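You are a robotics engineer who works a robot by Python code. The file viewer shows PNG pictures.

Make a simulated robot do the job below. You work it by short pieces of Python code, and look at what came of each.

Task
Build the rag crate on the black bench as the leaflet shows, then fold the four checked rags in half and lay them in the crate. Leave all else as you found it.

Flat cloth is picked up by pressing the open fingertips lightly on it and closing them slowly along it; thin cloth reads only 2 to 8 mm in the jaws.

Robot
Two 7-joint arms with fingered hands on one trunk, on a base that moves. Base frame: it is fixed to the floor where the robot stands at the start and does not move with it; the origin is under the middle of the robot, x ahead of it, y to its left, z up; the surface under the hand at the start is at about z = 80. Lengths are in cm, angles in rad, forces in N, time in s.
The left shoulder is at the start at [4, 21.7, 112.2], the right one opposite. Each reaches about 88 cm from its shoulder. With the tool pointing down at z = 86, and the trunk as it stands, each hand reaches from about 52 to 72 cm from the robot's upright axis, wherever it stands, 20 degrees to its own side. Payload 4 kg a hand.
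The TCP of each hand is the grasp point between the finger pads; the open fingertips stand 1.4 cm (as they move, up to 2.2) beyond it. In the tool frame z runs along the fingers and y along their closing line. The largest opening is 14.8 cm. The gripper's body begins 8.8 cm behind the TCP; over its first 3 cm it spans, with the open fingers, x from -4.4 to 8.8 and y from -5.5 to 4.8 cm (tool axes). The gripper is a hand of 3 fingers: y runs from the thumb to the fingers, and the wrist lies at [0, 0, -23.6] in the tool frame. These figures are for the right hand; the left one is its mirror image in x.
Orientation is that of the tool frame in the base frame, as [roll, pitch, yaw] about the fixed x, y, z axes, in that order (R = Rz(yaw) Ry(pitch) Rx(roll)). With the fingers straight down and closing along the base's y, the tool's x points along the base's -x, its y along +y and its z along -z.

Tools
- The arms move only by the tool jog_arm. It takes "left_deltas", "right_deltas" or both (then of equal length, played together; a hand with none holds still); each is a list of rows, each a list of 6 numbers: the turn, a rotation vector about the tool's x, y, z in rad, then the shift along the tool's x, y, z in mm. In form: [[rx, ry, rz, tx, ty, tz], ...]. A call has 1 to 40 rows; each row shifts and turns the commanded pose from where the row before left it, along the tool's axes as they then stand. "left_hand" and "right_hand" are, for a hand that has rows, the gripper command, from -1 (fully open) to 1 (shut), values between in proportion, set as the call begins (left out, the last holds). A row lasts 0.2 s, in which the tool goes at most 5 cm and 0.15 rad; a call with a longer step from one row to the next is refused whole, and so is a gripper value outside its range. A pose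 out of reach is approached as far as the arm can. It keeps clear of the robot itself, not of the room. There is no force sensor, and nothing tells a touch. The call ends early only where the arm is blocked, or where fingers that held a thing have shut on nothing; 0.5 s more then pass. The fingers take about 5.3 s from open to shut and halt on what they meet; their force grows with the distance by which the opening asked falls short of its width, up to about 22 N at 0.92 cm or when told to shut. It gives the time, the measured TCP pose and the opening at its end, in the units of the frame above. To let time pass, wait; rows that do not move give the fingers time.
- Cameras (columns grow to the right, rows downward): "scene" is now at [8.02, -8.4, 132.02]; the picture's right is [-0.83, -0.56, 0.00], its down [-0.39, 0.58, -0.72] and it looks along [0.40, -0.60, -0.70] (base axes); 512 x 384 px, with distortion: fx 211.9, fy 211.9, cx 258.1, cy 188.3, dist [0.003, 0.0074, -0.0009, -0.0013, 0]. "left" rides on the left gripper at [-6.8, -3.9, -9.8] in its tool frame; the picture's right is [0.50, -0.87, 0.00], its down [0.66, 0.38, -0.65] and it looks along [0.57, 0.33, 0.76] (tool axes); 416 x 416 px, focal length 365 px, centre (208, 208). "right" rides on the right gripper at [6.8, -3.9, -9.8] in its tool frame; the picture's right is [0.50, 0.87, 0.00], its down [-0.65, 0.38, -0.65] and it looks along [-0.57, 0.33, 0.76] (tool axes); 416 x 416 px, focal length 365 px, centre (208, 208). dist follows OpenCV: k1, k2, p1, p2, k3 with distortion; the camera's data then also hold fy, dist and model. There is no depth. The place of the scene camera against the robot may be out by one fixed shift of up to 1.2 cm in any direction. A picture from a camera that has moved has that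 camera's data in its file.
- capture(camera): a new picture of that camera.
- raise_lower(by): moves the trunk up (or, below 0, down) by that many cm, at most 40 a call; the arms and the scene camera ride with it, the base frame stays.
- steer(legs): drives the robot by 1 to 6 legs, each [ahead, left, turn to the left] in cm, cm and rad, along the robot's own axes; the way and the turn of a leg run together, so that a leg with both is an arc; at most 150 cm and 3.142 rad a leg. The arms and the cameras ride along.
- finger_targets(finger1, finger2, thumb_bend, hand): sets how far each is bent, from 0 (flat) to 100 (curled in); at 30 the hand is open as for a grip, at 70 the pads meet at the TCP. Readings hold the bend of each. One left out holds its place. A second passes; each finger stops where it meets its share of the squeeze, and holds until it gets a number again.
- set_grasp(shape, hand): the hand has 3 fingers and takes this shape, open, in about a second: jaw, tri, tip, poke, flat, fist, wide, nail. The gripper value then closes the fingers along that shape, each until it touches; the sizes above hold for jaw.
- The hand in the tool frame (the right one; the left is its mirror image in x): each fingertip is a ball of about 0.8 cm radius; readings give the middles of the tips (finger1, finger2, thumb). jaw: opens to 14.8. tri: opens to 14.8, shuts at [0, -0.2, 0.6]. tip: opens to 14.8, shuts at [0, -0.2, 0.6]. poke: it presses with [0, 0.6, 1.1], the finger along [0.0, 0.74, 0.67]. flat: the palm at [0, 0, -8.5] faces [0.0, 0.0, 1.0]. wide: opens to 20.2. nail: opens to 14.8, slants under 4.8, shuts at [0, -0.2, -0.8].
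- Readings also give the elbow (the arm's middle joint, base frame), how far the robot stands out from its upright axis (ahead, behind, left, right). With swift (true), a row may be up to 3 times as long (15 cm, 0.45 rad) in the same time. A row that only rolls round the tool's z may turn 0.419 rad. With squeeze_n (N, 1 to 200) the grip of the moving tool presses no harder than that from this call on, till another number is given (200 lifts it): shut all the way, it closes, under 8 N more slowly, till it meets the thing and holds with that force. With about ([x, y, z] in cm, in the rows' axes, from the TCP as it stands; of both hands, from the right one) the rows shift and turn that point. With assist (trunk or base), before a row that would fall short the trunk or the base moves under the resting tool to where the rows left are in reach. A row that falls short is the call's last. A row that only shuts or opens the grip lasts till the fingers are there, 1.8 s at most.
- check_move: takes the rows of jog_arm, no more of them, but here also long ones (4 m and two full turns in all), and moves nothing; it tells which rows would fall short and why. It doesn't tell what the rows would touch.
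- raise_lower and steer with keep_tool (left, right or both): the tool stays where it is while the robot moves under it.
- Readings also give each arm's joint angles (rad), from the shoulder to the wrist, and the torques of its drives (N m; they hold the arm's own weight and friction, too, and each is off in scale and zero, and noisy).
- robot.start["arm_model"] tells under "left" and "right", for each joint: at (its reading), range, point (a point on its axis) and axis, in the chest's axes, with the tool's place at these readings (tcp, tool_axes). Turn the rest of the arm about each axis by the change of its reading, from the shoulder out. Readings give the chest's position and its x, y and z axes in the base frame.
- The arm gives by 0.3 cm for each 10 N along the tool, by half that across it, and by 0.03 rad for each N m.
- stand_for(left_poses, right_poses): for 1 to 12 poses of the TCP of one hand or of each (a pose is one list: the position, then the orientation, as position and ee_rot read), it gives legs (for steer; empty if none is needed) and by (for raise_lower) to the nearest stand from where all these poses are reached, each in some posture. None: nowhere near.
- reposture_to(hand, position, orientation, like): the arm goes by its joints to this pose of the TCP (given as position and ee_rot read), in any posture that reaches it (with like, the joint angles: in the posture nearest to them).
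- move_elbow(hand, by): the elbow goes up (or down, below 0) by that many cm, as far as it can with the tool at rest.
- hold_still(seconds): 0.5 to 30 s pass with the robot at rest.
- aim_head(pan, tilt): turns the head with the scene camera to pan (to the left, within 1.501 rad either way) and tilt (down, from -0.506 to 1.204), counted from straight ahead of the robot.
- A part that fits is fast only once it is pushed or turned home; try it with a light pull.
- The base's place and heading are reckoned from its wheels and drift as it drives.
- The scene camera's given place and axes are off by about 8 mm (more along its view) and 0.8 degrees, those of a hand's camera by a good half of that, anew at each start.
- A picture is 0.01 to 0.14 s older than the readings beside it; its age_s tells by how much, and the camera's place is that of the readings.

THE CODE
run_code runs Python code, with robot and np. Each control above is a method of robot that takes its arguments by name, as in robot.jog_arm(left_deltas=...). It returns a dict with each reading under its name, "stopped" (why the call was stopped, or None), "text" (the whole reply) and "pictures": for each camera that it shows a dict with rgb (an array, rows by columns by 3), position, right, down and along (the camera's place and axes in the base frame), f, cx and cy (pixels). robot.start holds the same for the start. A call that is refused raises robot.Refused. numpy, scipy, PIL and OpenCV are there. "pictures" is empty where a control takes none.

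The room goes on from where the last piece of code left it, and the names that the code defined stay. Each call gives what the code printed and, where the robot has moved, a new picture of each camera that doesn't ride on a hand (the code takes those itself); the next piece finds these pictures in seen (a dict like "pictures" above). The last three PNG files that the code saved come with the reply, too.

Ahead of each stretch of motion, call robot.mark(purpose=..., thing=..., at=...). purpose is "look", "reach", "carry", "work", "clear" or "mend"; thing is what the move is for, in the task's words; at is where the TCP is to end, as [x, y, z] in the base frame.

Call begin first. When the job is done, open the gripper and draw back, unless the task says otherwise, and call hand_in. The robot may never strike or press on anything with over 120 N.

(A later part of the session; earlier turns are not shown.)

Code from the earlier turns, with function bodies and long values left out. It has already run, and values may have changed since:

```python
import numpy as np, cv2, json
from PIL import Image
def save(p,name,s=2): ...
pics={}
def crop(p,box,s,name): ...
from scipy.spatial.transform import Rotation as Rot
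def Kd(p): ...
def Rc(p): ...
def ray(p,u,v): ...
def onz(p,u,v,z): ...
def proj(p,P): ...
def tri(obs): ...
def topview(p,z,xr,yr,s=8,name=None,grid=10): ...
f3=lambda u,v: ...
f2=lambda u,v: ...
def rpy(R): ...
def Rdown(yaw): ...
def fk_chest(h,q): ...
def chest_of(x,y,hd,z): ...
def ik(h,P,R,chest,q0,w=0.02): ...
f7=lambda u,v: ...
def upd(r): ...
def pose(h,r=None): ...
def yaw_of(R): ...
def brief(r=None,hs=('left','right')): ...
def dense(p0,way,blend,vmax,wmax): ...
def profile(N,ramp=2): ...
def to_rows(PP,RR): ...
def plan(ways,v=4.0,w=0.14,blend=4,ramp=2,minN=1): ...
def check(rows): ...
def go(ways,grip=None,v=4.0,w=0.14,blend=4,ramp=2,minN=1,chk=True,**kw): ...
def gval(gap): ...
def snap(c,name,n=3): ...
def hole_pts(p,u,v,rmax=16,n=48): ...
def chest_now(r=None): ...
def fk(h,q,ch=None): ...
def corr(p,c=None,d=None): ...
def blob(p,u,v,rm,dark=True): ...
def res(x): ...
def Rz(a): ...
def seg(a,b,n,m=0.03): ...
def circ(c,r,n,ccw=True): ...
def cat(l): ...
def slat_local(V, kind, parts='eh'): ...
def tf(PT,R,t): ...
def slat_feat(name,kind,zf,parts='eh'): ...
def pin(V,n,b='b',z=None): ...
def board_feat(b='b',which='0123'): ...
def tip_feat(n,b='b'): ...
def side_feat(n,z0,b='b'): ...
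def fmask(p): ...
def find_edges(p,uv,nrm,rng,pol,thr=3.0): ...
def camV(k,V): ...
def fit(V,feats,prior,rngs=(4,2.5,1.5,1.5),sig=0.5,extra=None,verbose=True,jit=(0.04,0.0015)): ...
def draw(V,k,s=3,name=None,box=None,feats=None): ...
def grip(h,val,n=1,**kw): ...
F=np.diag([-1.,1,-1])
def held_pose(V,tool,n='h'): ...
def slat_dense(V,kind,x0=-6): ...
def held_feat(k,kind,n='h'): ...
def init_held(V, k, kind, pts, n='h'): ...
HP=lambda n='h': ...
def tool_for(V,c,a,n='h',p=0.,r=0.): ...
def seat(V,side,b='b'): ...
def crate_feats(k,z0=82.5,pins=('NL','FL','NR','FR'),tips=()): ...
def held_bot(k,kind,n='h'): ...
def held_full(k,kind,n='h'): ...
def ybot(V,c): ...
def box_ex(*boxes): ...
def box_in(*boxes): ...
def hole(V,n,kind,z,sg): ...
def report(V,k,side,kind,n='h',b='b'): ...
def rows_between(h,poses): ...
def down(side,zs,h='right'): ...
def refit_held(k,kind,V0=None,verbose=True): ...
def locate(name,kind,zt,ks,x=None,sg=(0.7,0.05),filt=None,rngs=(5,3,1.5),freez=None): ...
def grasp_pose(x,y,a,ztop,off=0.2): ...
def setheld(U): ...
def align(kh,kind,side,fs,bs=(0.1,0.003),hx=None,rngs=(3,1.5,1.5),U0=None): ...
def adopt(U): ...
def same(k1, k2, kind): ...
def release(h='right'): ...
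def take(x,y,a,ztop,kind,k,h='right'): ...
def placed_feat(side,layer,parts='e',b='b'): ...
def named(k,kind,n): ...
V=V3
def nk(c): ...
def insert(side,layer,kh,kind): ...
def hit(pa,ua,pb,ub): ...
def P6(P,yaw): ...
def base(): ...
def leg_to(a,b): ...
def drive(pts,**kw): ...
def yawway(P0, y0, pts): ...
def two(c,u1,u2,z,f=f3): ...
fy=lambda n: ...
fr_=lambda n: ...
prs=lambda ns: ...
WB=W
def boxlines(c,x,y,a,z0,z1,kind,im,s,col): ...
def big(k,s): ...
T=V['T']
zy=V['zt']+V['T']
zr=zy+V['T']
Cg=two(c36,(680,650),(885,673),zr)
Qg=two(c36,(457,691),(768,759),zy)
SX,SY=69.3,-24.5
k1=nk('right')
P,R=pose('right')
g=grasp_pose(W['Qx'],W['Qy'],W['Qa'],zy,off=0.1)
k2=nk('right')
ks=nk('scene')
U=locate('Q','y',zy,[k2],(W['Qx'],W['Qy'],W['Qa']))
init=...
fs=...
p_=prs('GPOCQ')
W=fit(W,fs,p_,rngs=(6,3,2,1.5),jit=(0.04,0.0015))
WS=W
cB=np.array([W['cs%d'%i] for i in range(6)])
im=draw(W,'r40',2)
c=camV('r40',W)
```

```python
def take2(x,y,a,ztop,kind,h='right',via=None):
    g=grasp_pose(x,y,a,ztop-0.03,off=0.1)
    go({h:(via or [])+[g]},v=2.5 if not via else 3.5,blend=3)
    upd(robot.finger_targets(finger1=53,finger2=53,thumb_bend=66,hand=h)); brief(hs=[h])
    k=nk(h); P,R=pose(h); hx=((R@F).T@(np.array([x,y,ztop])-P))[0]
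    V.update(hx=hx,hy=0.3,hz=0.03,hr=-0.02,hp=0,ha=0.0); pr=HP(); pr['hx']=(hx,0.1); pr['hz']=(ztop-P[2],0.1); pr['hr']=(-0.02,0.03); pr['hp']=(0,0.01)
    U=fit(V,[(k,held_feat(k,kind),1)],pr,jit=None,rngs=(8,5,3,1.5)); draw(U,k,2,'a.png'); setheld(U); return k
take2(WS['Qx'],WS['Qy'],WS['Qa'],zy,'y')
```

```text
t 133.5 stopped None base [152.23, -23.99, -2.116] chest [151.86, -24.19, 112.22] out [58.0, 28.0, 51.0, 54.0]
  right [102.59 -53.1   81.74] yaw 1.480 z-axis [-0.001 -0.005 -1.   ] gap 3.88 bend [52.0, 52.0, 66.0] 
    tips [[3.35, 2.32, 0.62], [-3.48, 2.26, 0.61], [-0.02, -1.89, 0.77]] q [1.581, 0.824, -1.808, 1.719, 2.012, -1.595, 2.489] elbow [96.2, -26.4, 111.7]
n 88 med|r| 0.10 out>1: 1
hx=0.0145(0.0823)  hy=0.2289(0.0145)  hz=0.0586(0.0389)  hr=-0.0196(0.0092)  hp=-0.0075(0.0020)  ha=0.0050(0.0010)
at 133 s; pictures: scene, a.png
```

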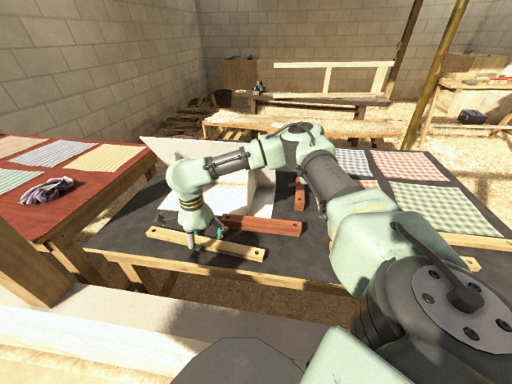

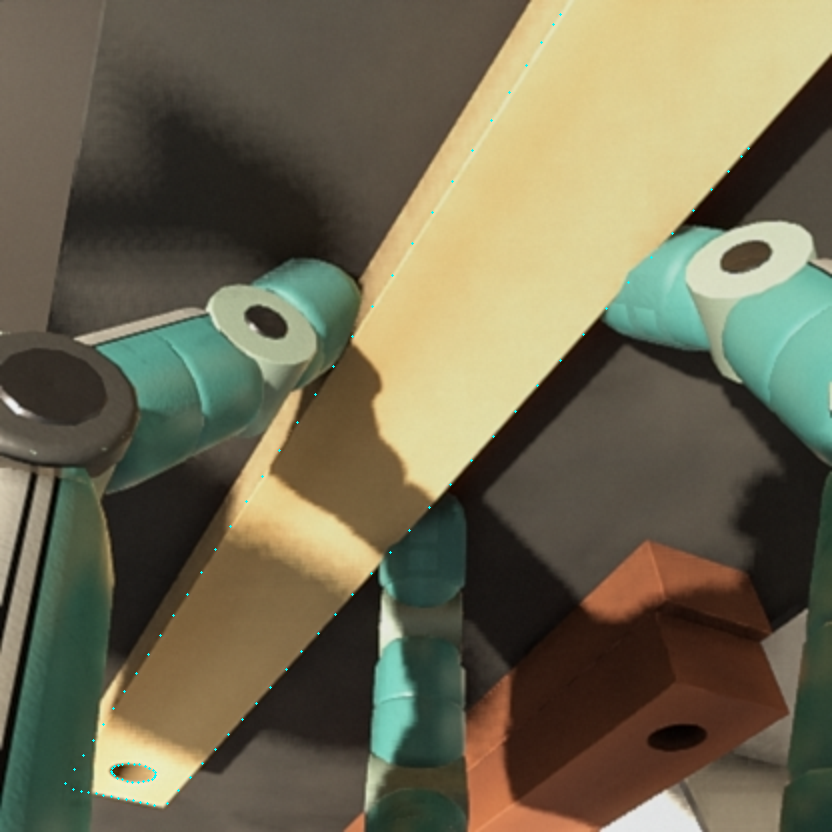

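```python
G=np.array([WS['Gx'],WS['Gy'],WS['Ga']])
def stage_pose(level,dz=0.): return tool_for(V,[G[0],G[1],V['zt']+level*V['T']+0.06+dz],G[2])
P,R=pose('right'); hv=stage_pose(3,1.5)
robot.mark(purpose='carry',thing='yellow slat',at=[float(x) for x in stage_pose(3)[0]])
go({'right':[(P+[0,0,4],R),([102,-40,90],Rdown(1.6)),([97,-21,90],Rdown(2.4)),([82,-22,90],Rdown(3.05)),(hv[0]+[0,0,2.5],hv[1]),hv]},v=4,w=0.12,blend=[3,6,8,5,2,0]); brief(hs=['right'])
k=nk('right'); ks=nk('scene'); U=refit_held(k,'y'); setheld(U); draw(U,k,2,'a.png',feats=U['feats']+[(k,lambda V,c:fr_('G')(WS,c),1)]); crop(pics[ks],(250,120,370,240),8,'c.png')
```

```text
t 139.2 stopped None base [152.23, -23.99, -2.116] chest [151.8, -24.13, 112.24] out [52.0, 28.0, 51.0, 77.0]
  right [ 69.06 -24.56  86.91] yaw -3.133 z-axis [ 0.005 -0.014 -1.   ] gap 3.88 bend [52.0, 52.0, 64.0] 
    tips [[3.5, 2.02, 0.63], [-3.4, 2.17, 0.45], [0.01, -1.91, 0.69]] q [1.644, 1.183, -1.822, 0.668, 2.3, -1.777, -0.527] elbow [94.9, -13.4, 112.6]
n 117 med|r| 0.12 out>1: 5
hx=-0.0135(0.0758)  hy=0.1247(0.0059)  hz=0.0732(0.0155)  hr=-0.0115(0.0029)  hp=-0.0095(0.0017)  ha=0.0196(0.0007)
at 139 s; pictures: scene, a.png, c.png
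```

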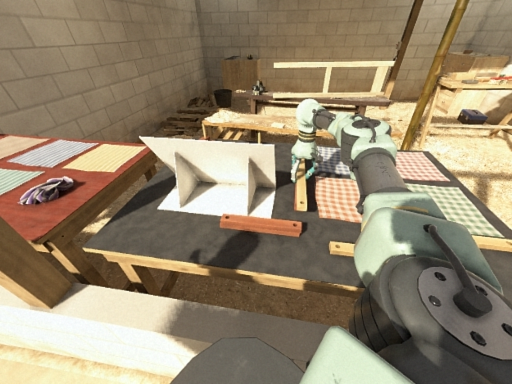

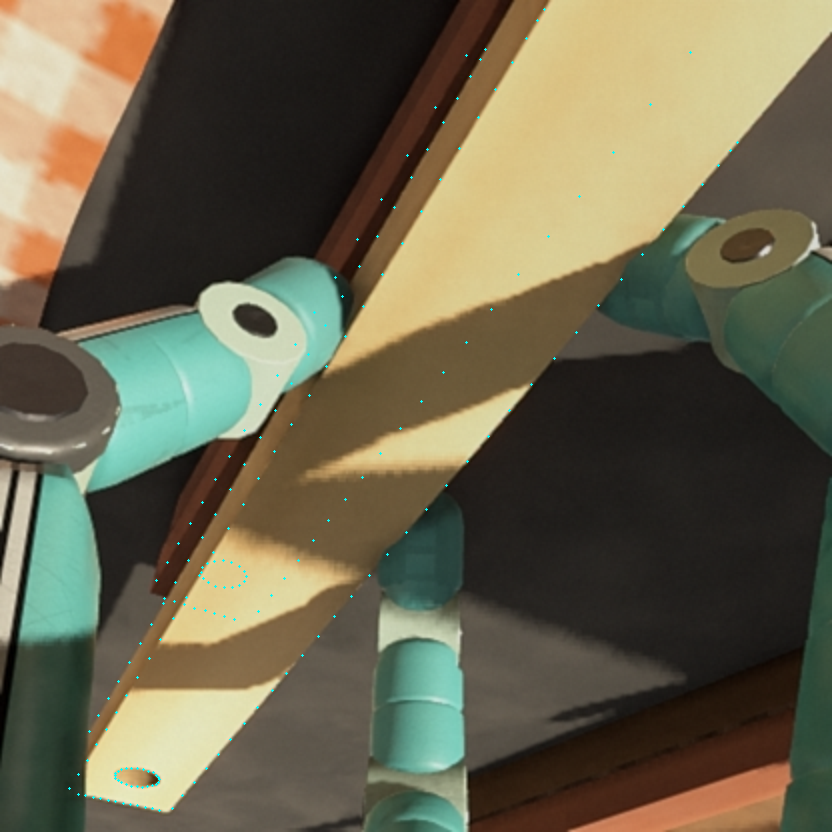

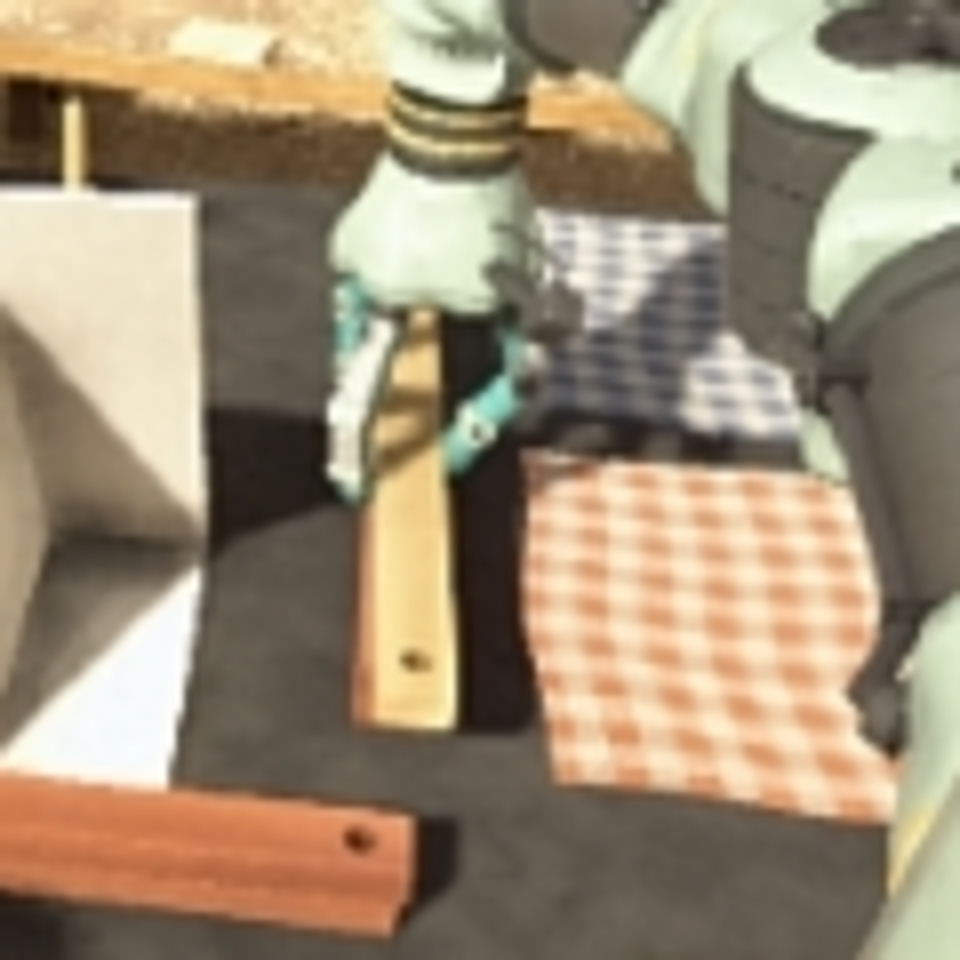

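```python
go({'right':[stage_pose(3)]},v=0.7); brief(hs=['right'])
robot.mark(purpose='clear',thing='yellow slat',at=[G[0]+2,G[1],91])
release(); k1=nk('right')
P,R=pose('right'); g=grasp_pose(WS['Px'],WS['Py'],WS['Pa'],zy,off=0.1)
robot.mark(purpose='reach',thing='yellow slat',at=[float(x) for x in g[0]])
go({'right':[(P+[0,-0.3,1],R),(P+[0,-0.3,5.5],R),(g[0]+[-3,-3,9],Rdown(1.75)),(g[0]+[0,0,4.5],g[1])]},v=4,w=0.13,blend=[0.4,3,4,0]); brief(hs=['right'])
k2=nk('right'); ks=nk('scene'); print(k1,k2,ks)
U=locate('P','y',zy,[k2],(WS['Px'],WS['Py'],WS['Pa']))
U1=locate('H','y',V['zt']+3*V['T'],[k1],G,sg=(0.3,0.02),rngs=(8,5,3,1.5))
Image.fromarray(np.hstack([draw(U1,k1,2),draw(U,k2,2)])).save('a.png'); crop(pics[ks],(250,120,370,240),8,'c.png')
```

```text
t 140.5 stopped None base [152.22, -23.99, -2.116] chest [151.8, -24.14, 112.24] out [52.0, 28.0, 51.0, 76.0]
  right [ 69.16 -24.62  85.29] yaw 3.135 z-axis [ 0.009 -0.013 -1.   ] gap 3.88 bend [52.0, 52.0, 64.0] 
    tips [[3.5, 2.02, 0.63], [-3.4, 2.17, 0.45], [0.01, -1.91, 0.69]] q [1.599, 1.176, -1.817, 0.661, 2.3, -1.737, -0.534] elbow [94.8, -13.6, 111.9]
t 145.4 stopped None base [152.22, -23.99, -2.116] chest [151.88, -24.05, 112.35] out [52.0, 28.0, 51.0, 69.0]
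  right [97.59  3.68 86.24] yaw 1.590 z-axis [ 0.002 -0.002 -1.   ] gap 7.17 bend [43.0, 43.0, 52.0] 
    tips [[4.94, 2.88, 0.61], [-5.03, 3.01, 0.59], [0.0, -4.11, 0.6]] q [1.827, 2.409, -1.658, 2.047, 2.19, -2.152, 1.393] elbow [121.1, 18.4, 105.6]
r45 r46 s47
n 76 med|r| 0.28 out>1: 1
Px=97.6991(0.0063)  Py=3.4462(0.0167)  Pa=1.5900(0.0007)
n 73 med|r| 0.22 out>1: 0
Hx=68.6814(0.0216)  Hy=-24.7652(0.0039)  Ha=3.1509(0.0005)
at 145 s; pictures: scene, a.png, c.png
```

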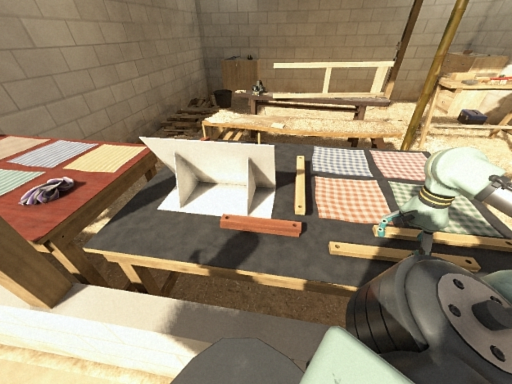

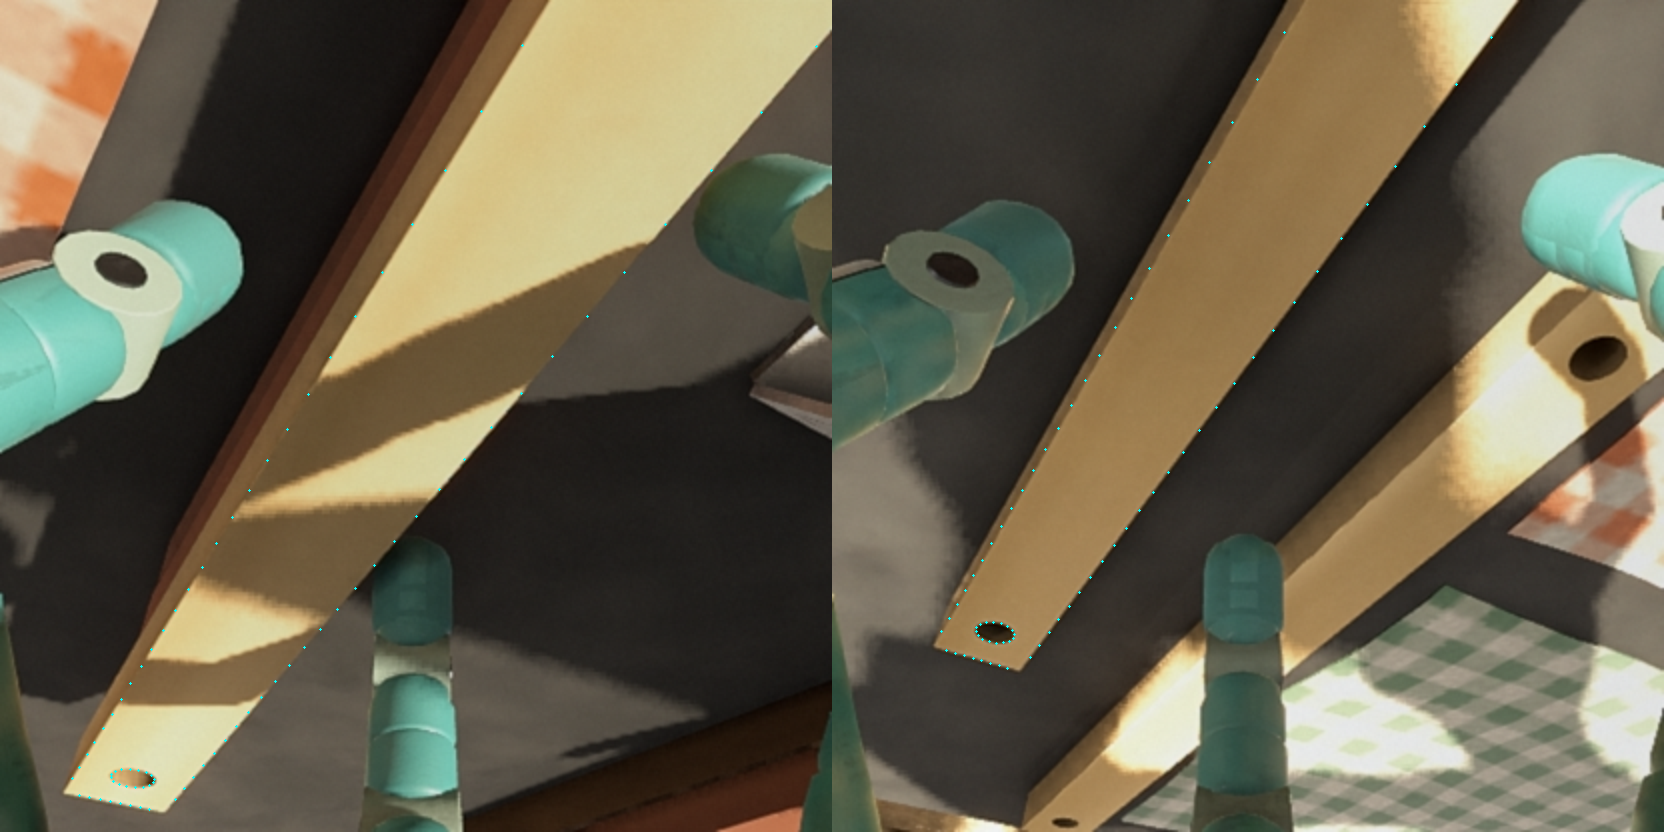

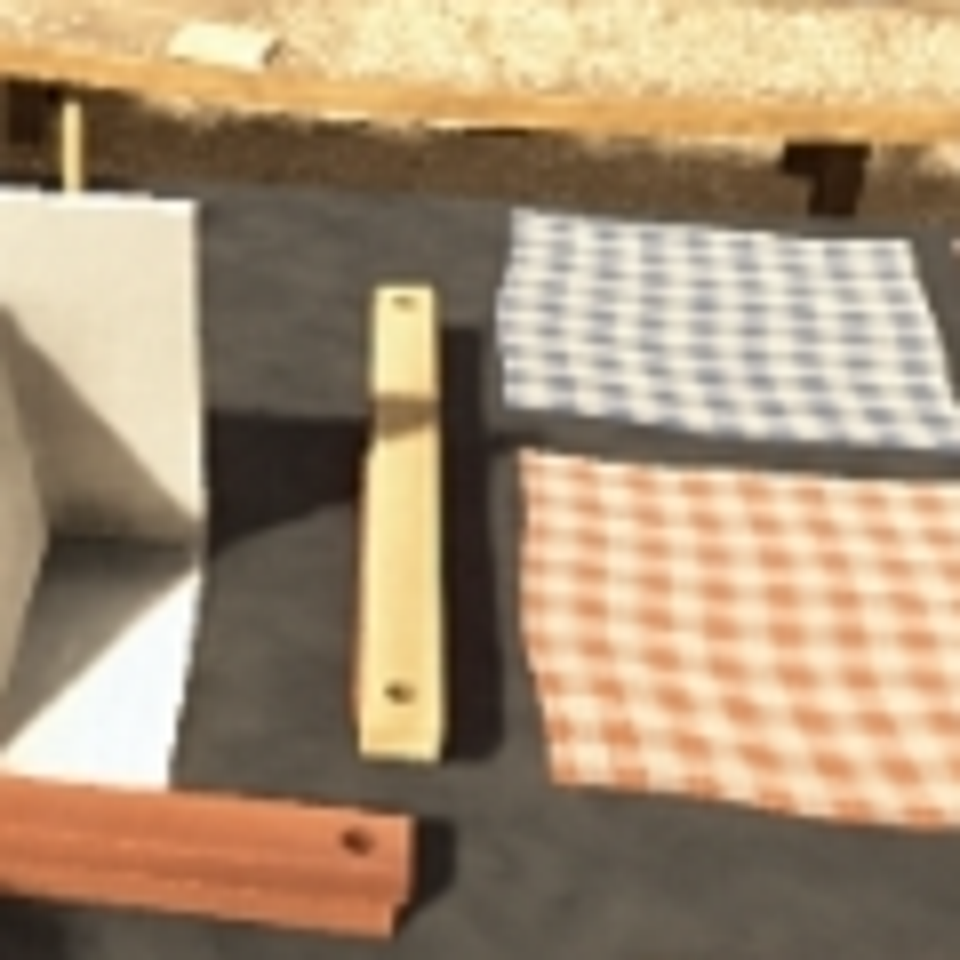

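```python
take2(97.68,3.65,1.590,zy,'y')
assert abs(V['hy']-0.25)<0.4 and abs(V['ha'])<0.03
P,R=pose('right'); hv=stage_pose(4,1.5)
robot.mark(purpose='carry',thing='yellow slat',at=[float(x) for x in stage_pose(4)[0]])
go({'right':[(P+[0,0,4],R),([94,1,91],Rdown(1.8)),([77,-17,91],Rdown(2.95)),(hv[0]+[0,0,2.5],hv[1]),hv]},v=4,w=0.12,blend=[3,6,6,2,0]); brief(hs=['right'])
k=nk('right'); ks=nk('scene'); U=refit_held(k,'y'); setheld(U); draw(U,k,2,'a.png'); crop(pics[ks],(250,120,370,240),8,'c.png')
```

```text
t 148.6 stopped None base [152.23, -23.99, -2.116] chest [151.88, -24.04, 112.25] out [52.0, 28.0, 51.0, 68.0]
  right [97.58  3.65 81.71] yaw 1.590 z-axis [ 0.002 -0.003 -1.   ] gap 3.92 bend [52.0, 52.0, 66.0] 
    tips [[3.41, 2.34, 0.58], [-3.39, 2.31, 0.66], [0.0, -1.9, 0.81]] q [1.95, 2.438, -1.798, 2.026, 2.056, -2.124, 1.34] elbow [121.7, 17.6, 102.0]
n 90 med|r| 0.10 out>1: 0
hx=0.0089(0.0798)  hy=0.2598(0.0144)  hz=-0.0131(0.0380)  hr=-0.0164(0.0087)  hp=-0.0003(0.0019)  ha=0.0057(0.0009)
t 153.5 stopped None base [152.23, -23.99, -2.116] chest [151.8, -24.13, 112.33] out [52.0, 28.0, 51.0, 76.0]
  right [ 69.01 -24.45  88.67] yaw -3.140 z-axis [-0.003 -0.018 -1.   ] gap 3.88 bend [52.0, 52.0, 66.0] 
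    tips [[3.41, 2.34, 0.58], [-3.39, 2.31, 0.66], [-0.03, -1.93, 0.72]] q [1.714, 1.196, -1.873, 0.696, 2.309, -1.798, -0.499] elbow [94.9, -12.8, 113.7]
n 113 med|r| 0.09 out>1: 1
hx=0.0166(0.0753)  hy=0.3301(0.0057)  hz=-0.0752(0.0160)  hr=-0.0268(0.0029)  hp=-0.0017(0.0017)  ha=0.0023(0.0007)
at 153 s; pictures: scene, a.png, c.png
```

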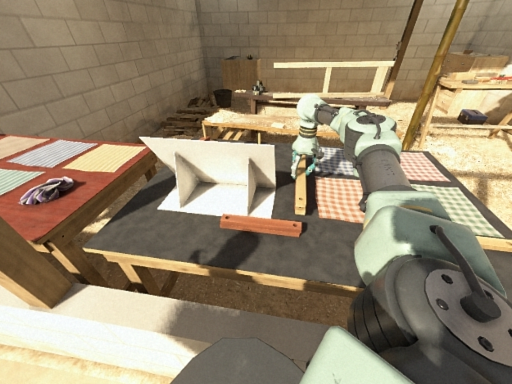

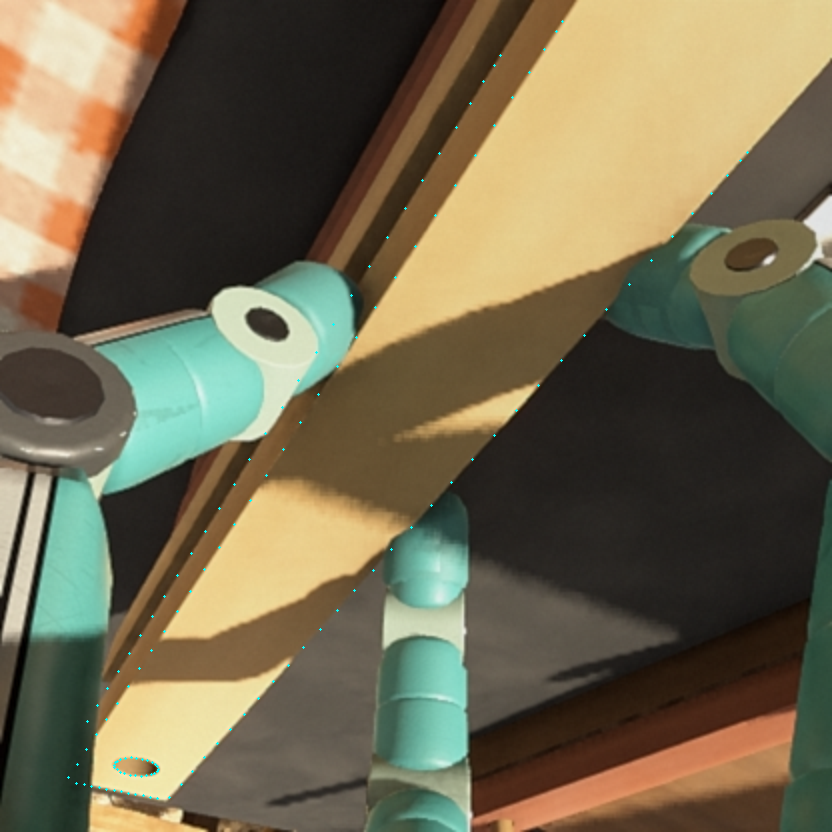

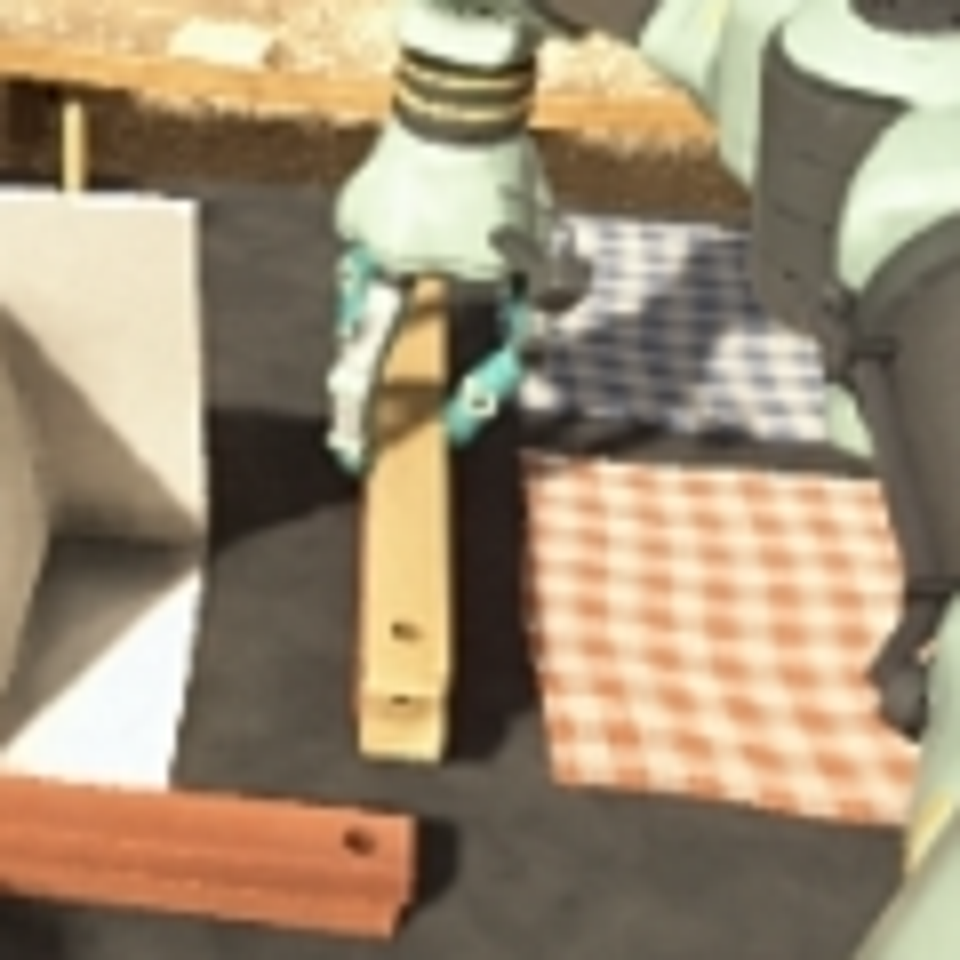

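```python
go({'right':[stage_pose(4)]},v=0.7); brief(hs=['right'])
robot.mark(purpose='clear',thing='yellow slat',at=[G[0]+2,G[1],92])
release(); k1=nk('right')
P,R=pose('right'); PH=0.045
Rg=Rz(WS['Ca'])@Rot.from_euler('x',PH).as_matrix()@F; Pg=np.array([WS['Cx']-0.05-0.1,WS['Cy']-0.12,81.75])
robot.mark(purpose='reach',thing='red slats',at=[float(x) for x in Pg])
go({'right':[(P+[0,-0.3,1],R),(P+[0,-0.3,5],R),([92,-21,93],Rdown(2.05)),(Pg+[1.5,1,10],Rg),(Pg+[0,0,5.5],Rg)]},v=4,w=0.13,blend=[0.4,3,6,3,0]); brief(hs=['right'])
k2=nk('right'); ks=nk('scene'); print(k1,k2,ks)
U=locate('C','r',zr,[k2],(WS['Cx'],WS['Cy'],WS['Ca']))
U1=locate('H','y',V['zt']+4*V['T'],[k1],G,sg=(0.3,0.02),rngs=(8,5,3,1.5))
im=draw(U,k2,2); boxlines(camV(k2,U),U['Cx'],U['Cy'],U['Ca'],V['zt'],V['zt']+T,'r',im,2,(0,0,255))
Image.fromarray(np.hstack([draw(U1,k1,2),im])).save('a.png'); crop(pics[ks],(180,90,400,250),6,'c.png')
```

```text
t 155.0 stopped None base [152.22, -23.99, -2.116] chest [151.82, -24.14, 112.17] out [52.0, 28.0, 51.0, 76.0]
  right [ 69.16 -24.44  87.2 ] yaw -3.131 z-axis [ 0.    -0.025 -1.   ] gap 4.03 bend [52.0, 52.0, 65.0] 
    tips [[3.59, 2.25, 0.63], [-3.44, 2.32, 0.58], [0.02, -2.01, 0.75]] q [1.723, 1.194, -1.962, 0.702, 2.351, -1.73, -0.545] elbow [94.9, -12.8, 113.4]
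t 160.0 stopped None base [152.23, -23.99, -2.116] chest [151.84, -24.15, 112.15] out [52.0, 28.0, 51.0, 63.0]
  right [ 93.02 -36.91  87.29] yaw 1.582 z-axis [-0.042 -0.    -0.999] gap 7.21 bend [43.0, 43.0, 52.0] 
    tips [[5.0, 2.87, 0.58], [-4.97, 2.9, 0.57], [0.02, -4.27, 0.6]] q [1.906, 1.286, -2.026, 1.915, 2.087, -1.698, 2.142] elbow [95.6, -9.2, 115.1]
r51 r52 s53
n 59 med|r| 0.12 out>1: 1
Cx=93.1391(0.0044)  Cy=-36.7521(0.0134)  Ca=1.5776(0.0008)
n 72 med|r| 0.34 out>1: 0
Hx=68.6158(0.0222)  Hy=-24.6186(0.0052)  Ha=3.1589(0.0006)
at 160 s; pictures: scene, a.png, c.png
```

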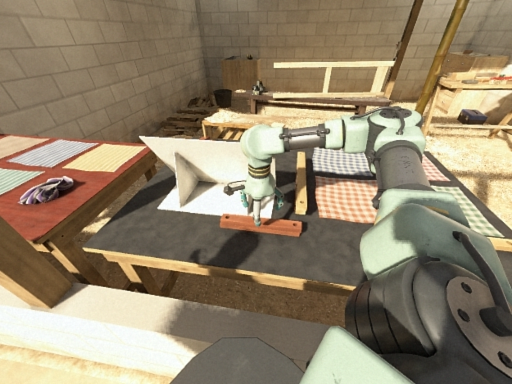

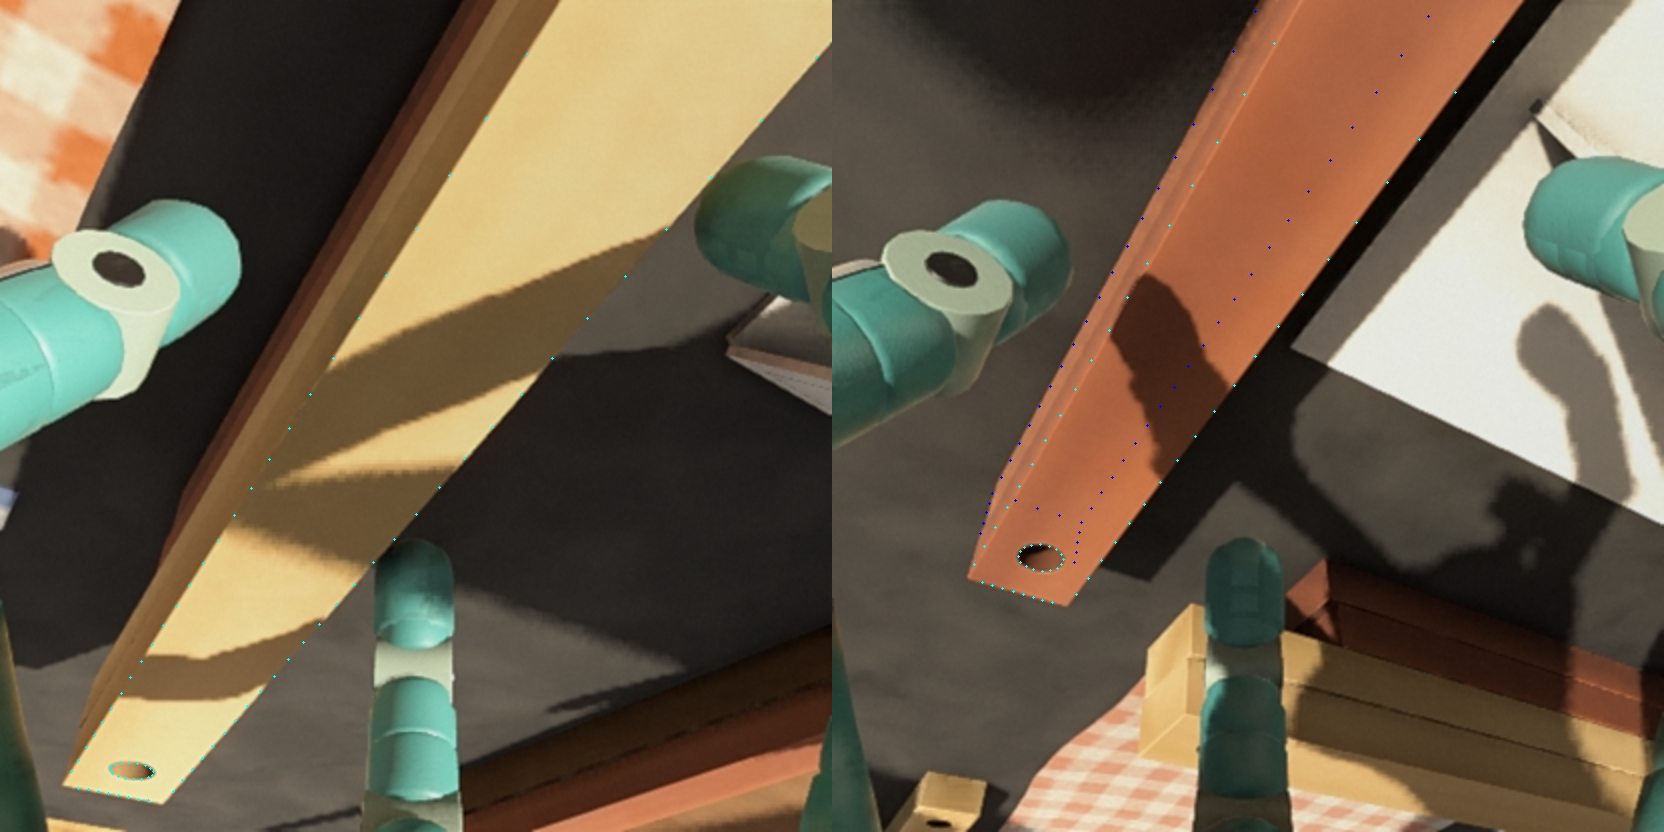

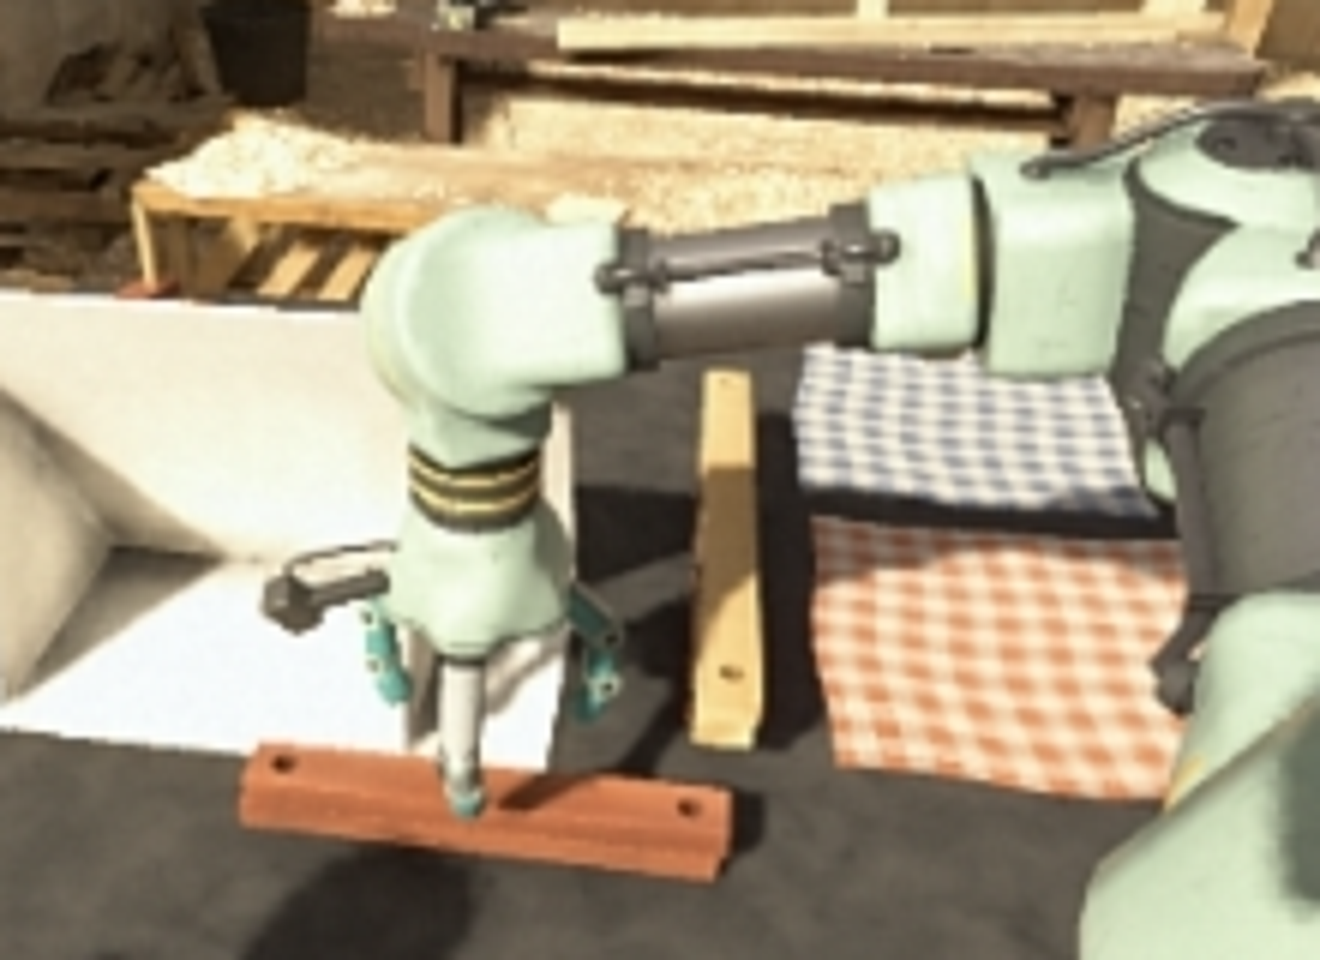

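```python
Pg=np.array([93.12-0.12,-36.9,81.75])
go({'right':[(Pg,Rg)]},v=2.0); 
upd(robot.finger_targets(finger1=53,finger2=53,thumb_bend=66,hand='right')); brief(hs=['right'])
k1=nk('right'); P,R=pose('right')
robot.mark(purpose='carry',thing='red slats',at=[G[0],G[1],88.7])
go({'right':[(P+[0.3,0,4],R),(P+[2.5,1,11],R)]},v=2.2,ramp=2); brief(hs=['right'])
k2=nk('right'); ks=nk('scene'); print(k1,k2,ks)
V.update(hx=0.1,hy=0.28,hz=1.76,hr=-PH-0.01,hp=0,ha=0.003); pr=HP(); pr['hx']=(0.1,0.15); pr['hz']=(1.76,0.1); pr['hr']=(-PH-0.01,0.02); pr['hp']=(0,0.01)
def bot2(k):
    def f(V,c):
        t,R=held_pose(V,pics[k]['tool']); xs=np.linspace(-5,12,30); o=np.ones_like(xs)
        return tf((np.stack([xs,-V['W']/2*o,-2*V['T']*o],1),np.tile([1.,0,0],(len(xs),1))),R,t)
    return f
U=fit(V,[(k2,held_feat(k2,'r'),0),(k2,bot2(k2),1)],pr,jit=None,rngs=(8,5,3,1.5))
Image.fromarray(np.hstack([big(k1,2),draw(U,k2,2)])).save('a.png'); crop(pics[ks],(180,90,400,250),6,'c.png')
```

```text
t 163.5 stopped None base [152.22, -23.99, -2.116] chest [151.85, -24.13, 112.15] out [52.0, 28.0, 51.0, 63.0]
  right [ 93.   -36.86  81.77] yaw 1.583 z-axis [-0.044 -0.001 -0.999] gap 3.92 bend [52.0, 52.0, 66.0] 
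    tips [[3.4, 2.31, 0.68], [-3.48, 2.36, 0.56], [0.01, -1.85, 0.68]] q [1.759, 1.271, -2.035, 1.894, 1.934, -1.529, 2.089] elbow [95.3, -9.9, 113.3]
t 165.5 stopped None base [152.23, -23.99, -2.116] chest [151.84, -24.14, 112.15] out [52.0, 28.0, 51.0, 64.0]
  right [ 95.5  -35.88  92.73] yaw 1.583 z-axis [-0.042 -0.002 -0.999] gap 3.95 bend [52.0, 52.0, 66.0] 
    tips [[3.41, 2.3, 0.58], [-3.48, 2.36, 0.56], [-0.07, -2.0, 0.71]] q [2.032, 1.318, -1.979, 2.018, 2.253, -1.897, 2.299] elbow [96.0, -7.7, 116.3]
r54 r55 s56
n 122 med|r| 0.20 out>1: 5
hx=0.5302(0.0591)  hy=0.4903(0.0058)  hz=1.5821(0.0124)  hr=-0.0629(0.0018)  hp=-0.0022(0.0019)  ha=-0.0006(0.0009)
at 165 s; pictures: scene, a.png, c.png
```

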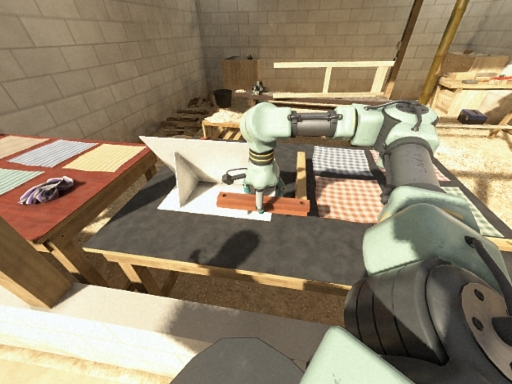

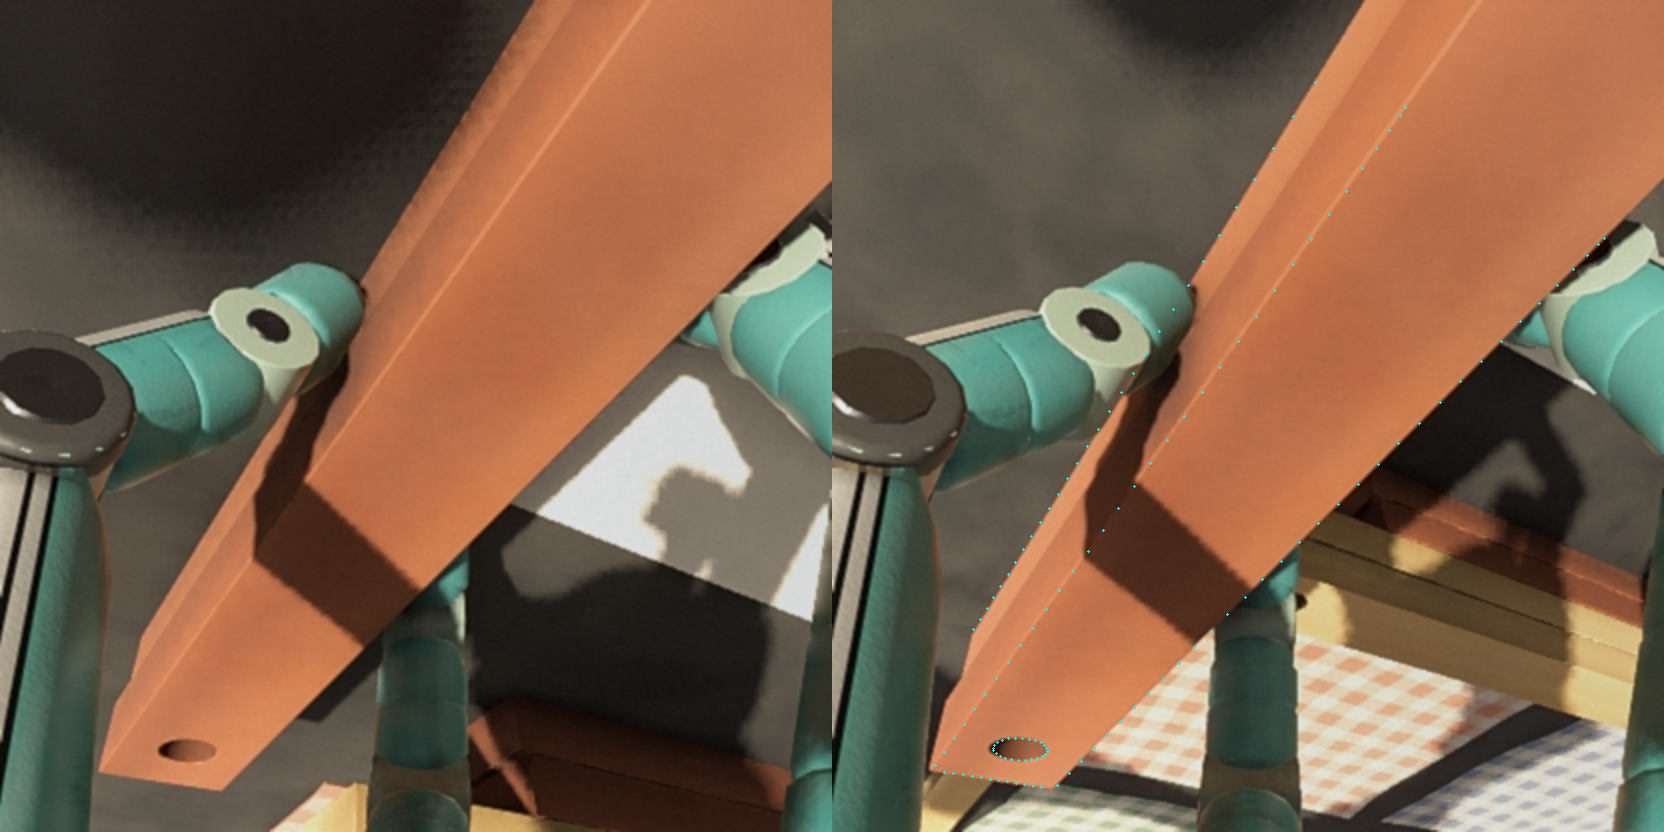

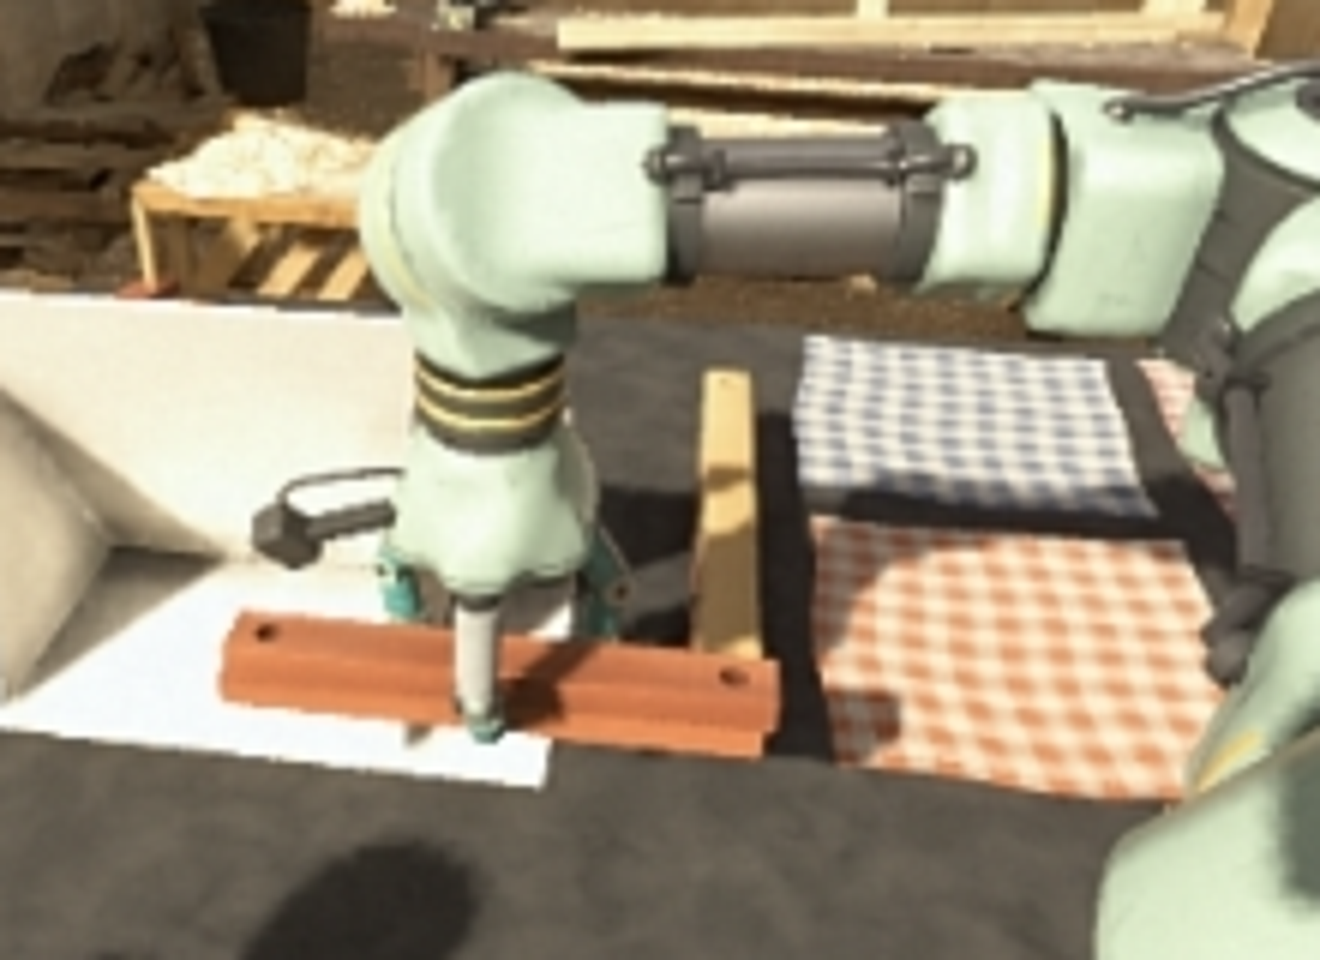

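```python
V.update(hx=0.1,hy=0.42,hz=1.70,hr=-0.055,hp=0.0,ha=0.0); G[1]=-24.7; G[2]=3.155
def hp_(c,a): return tool_for(V,c,a)
hv=stage_pose(6,1.2)
go({'right':[hp_([96,-22,94.5],2.1),hp_([82,-22,94.5],3.0),(hv[0]+[0,0,2.5],hv[1]),hv]},v=2.8,w=0.1,blend=[7,5,2,0],ramp=3); brief(hs=['right'])
k=nk('right'); ks=nk('scene'); U=fit(V,[(k,held_feat(k,'r'),0),(k,bot2(k),0)],pr,jit=None,rngs=(8,5,3,1.5))
im=draw(U,k,2); boxlines(corr(pics[k]),G[0],G[1],G[2],V['zt']+4*T,V['zt']+3*T,'y',im,2,(0,0,255)); Image.fromarray(im).save('a.png'); crop(pics[ks],(250,120,370,240),8,'c.png')
```

```text
t 170.8 stopped None base [152.23, -23.99, -2.116] chest [151.79, -24.13, 112.18] out [52.0, 28.0, 51.0, 77.0]
  right [ 69.16 -24.27  90.07] yaw -3.133 z-axis [-0.007 -0.053 -0.999] gap 3.95 bend [52.0, 52.0, 66.0] 
    tips [[3.41, 2.3, 0.58], [-3.48, 2.36, 0.56], [-0.07, -2.0, 0.71]] q [1.85, 1.215, -2.047, 0.735, 2.384, -1.766, -0.522] elbow [95.1, -11.8, 115.0]
n 114 med|r| 0.21 out>1: 5
hx=0.3431(0.0620)  hy=0.4423(0.0063)  hz=1.6038(0.0138)  hr=-0.0570(0.0019)  hp=-0.0023(0.0019)  ha=-0.0019(0.0010)
at 171 s; pictures: scene, a.png, c.png
```

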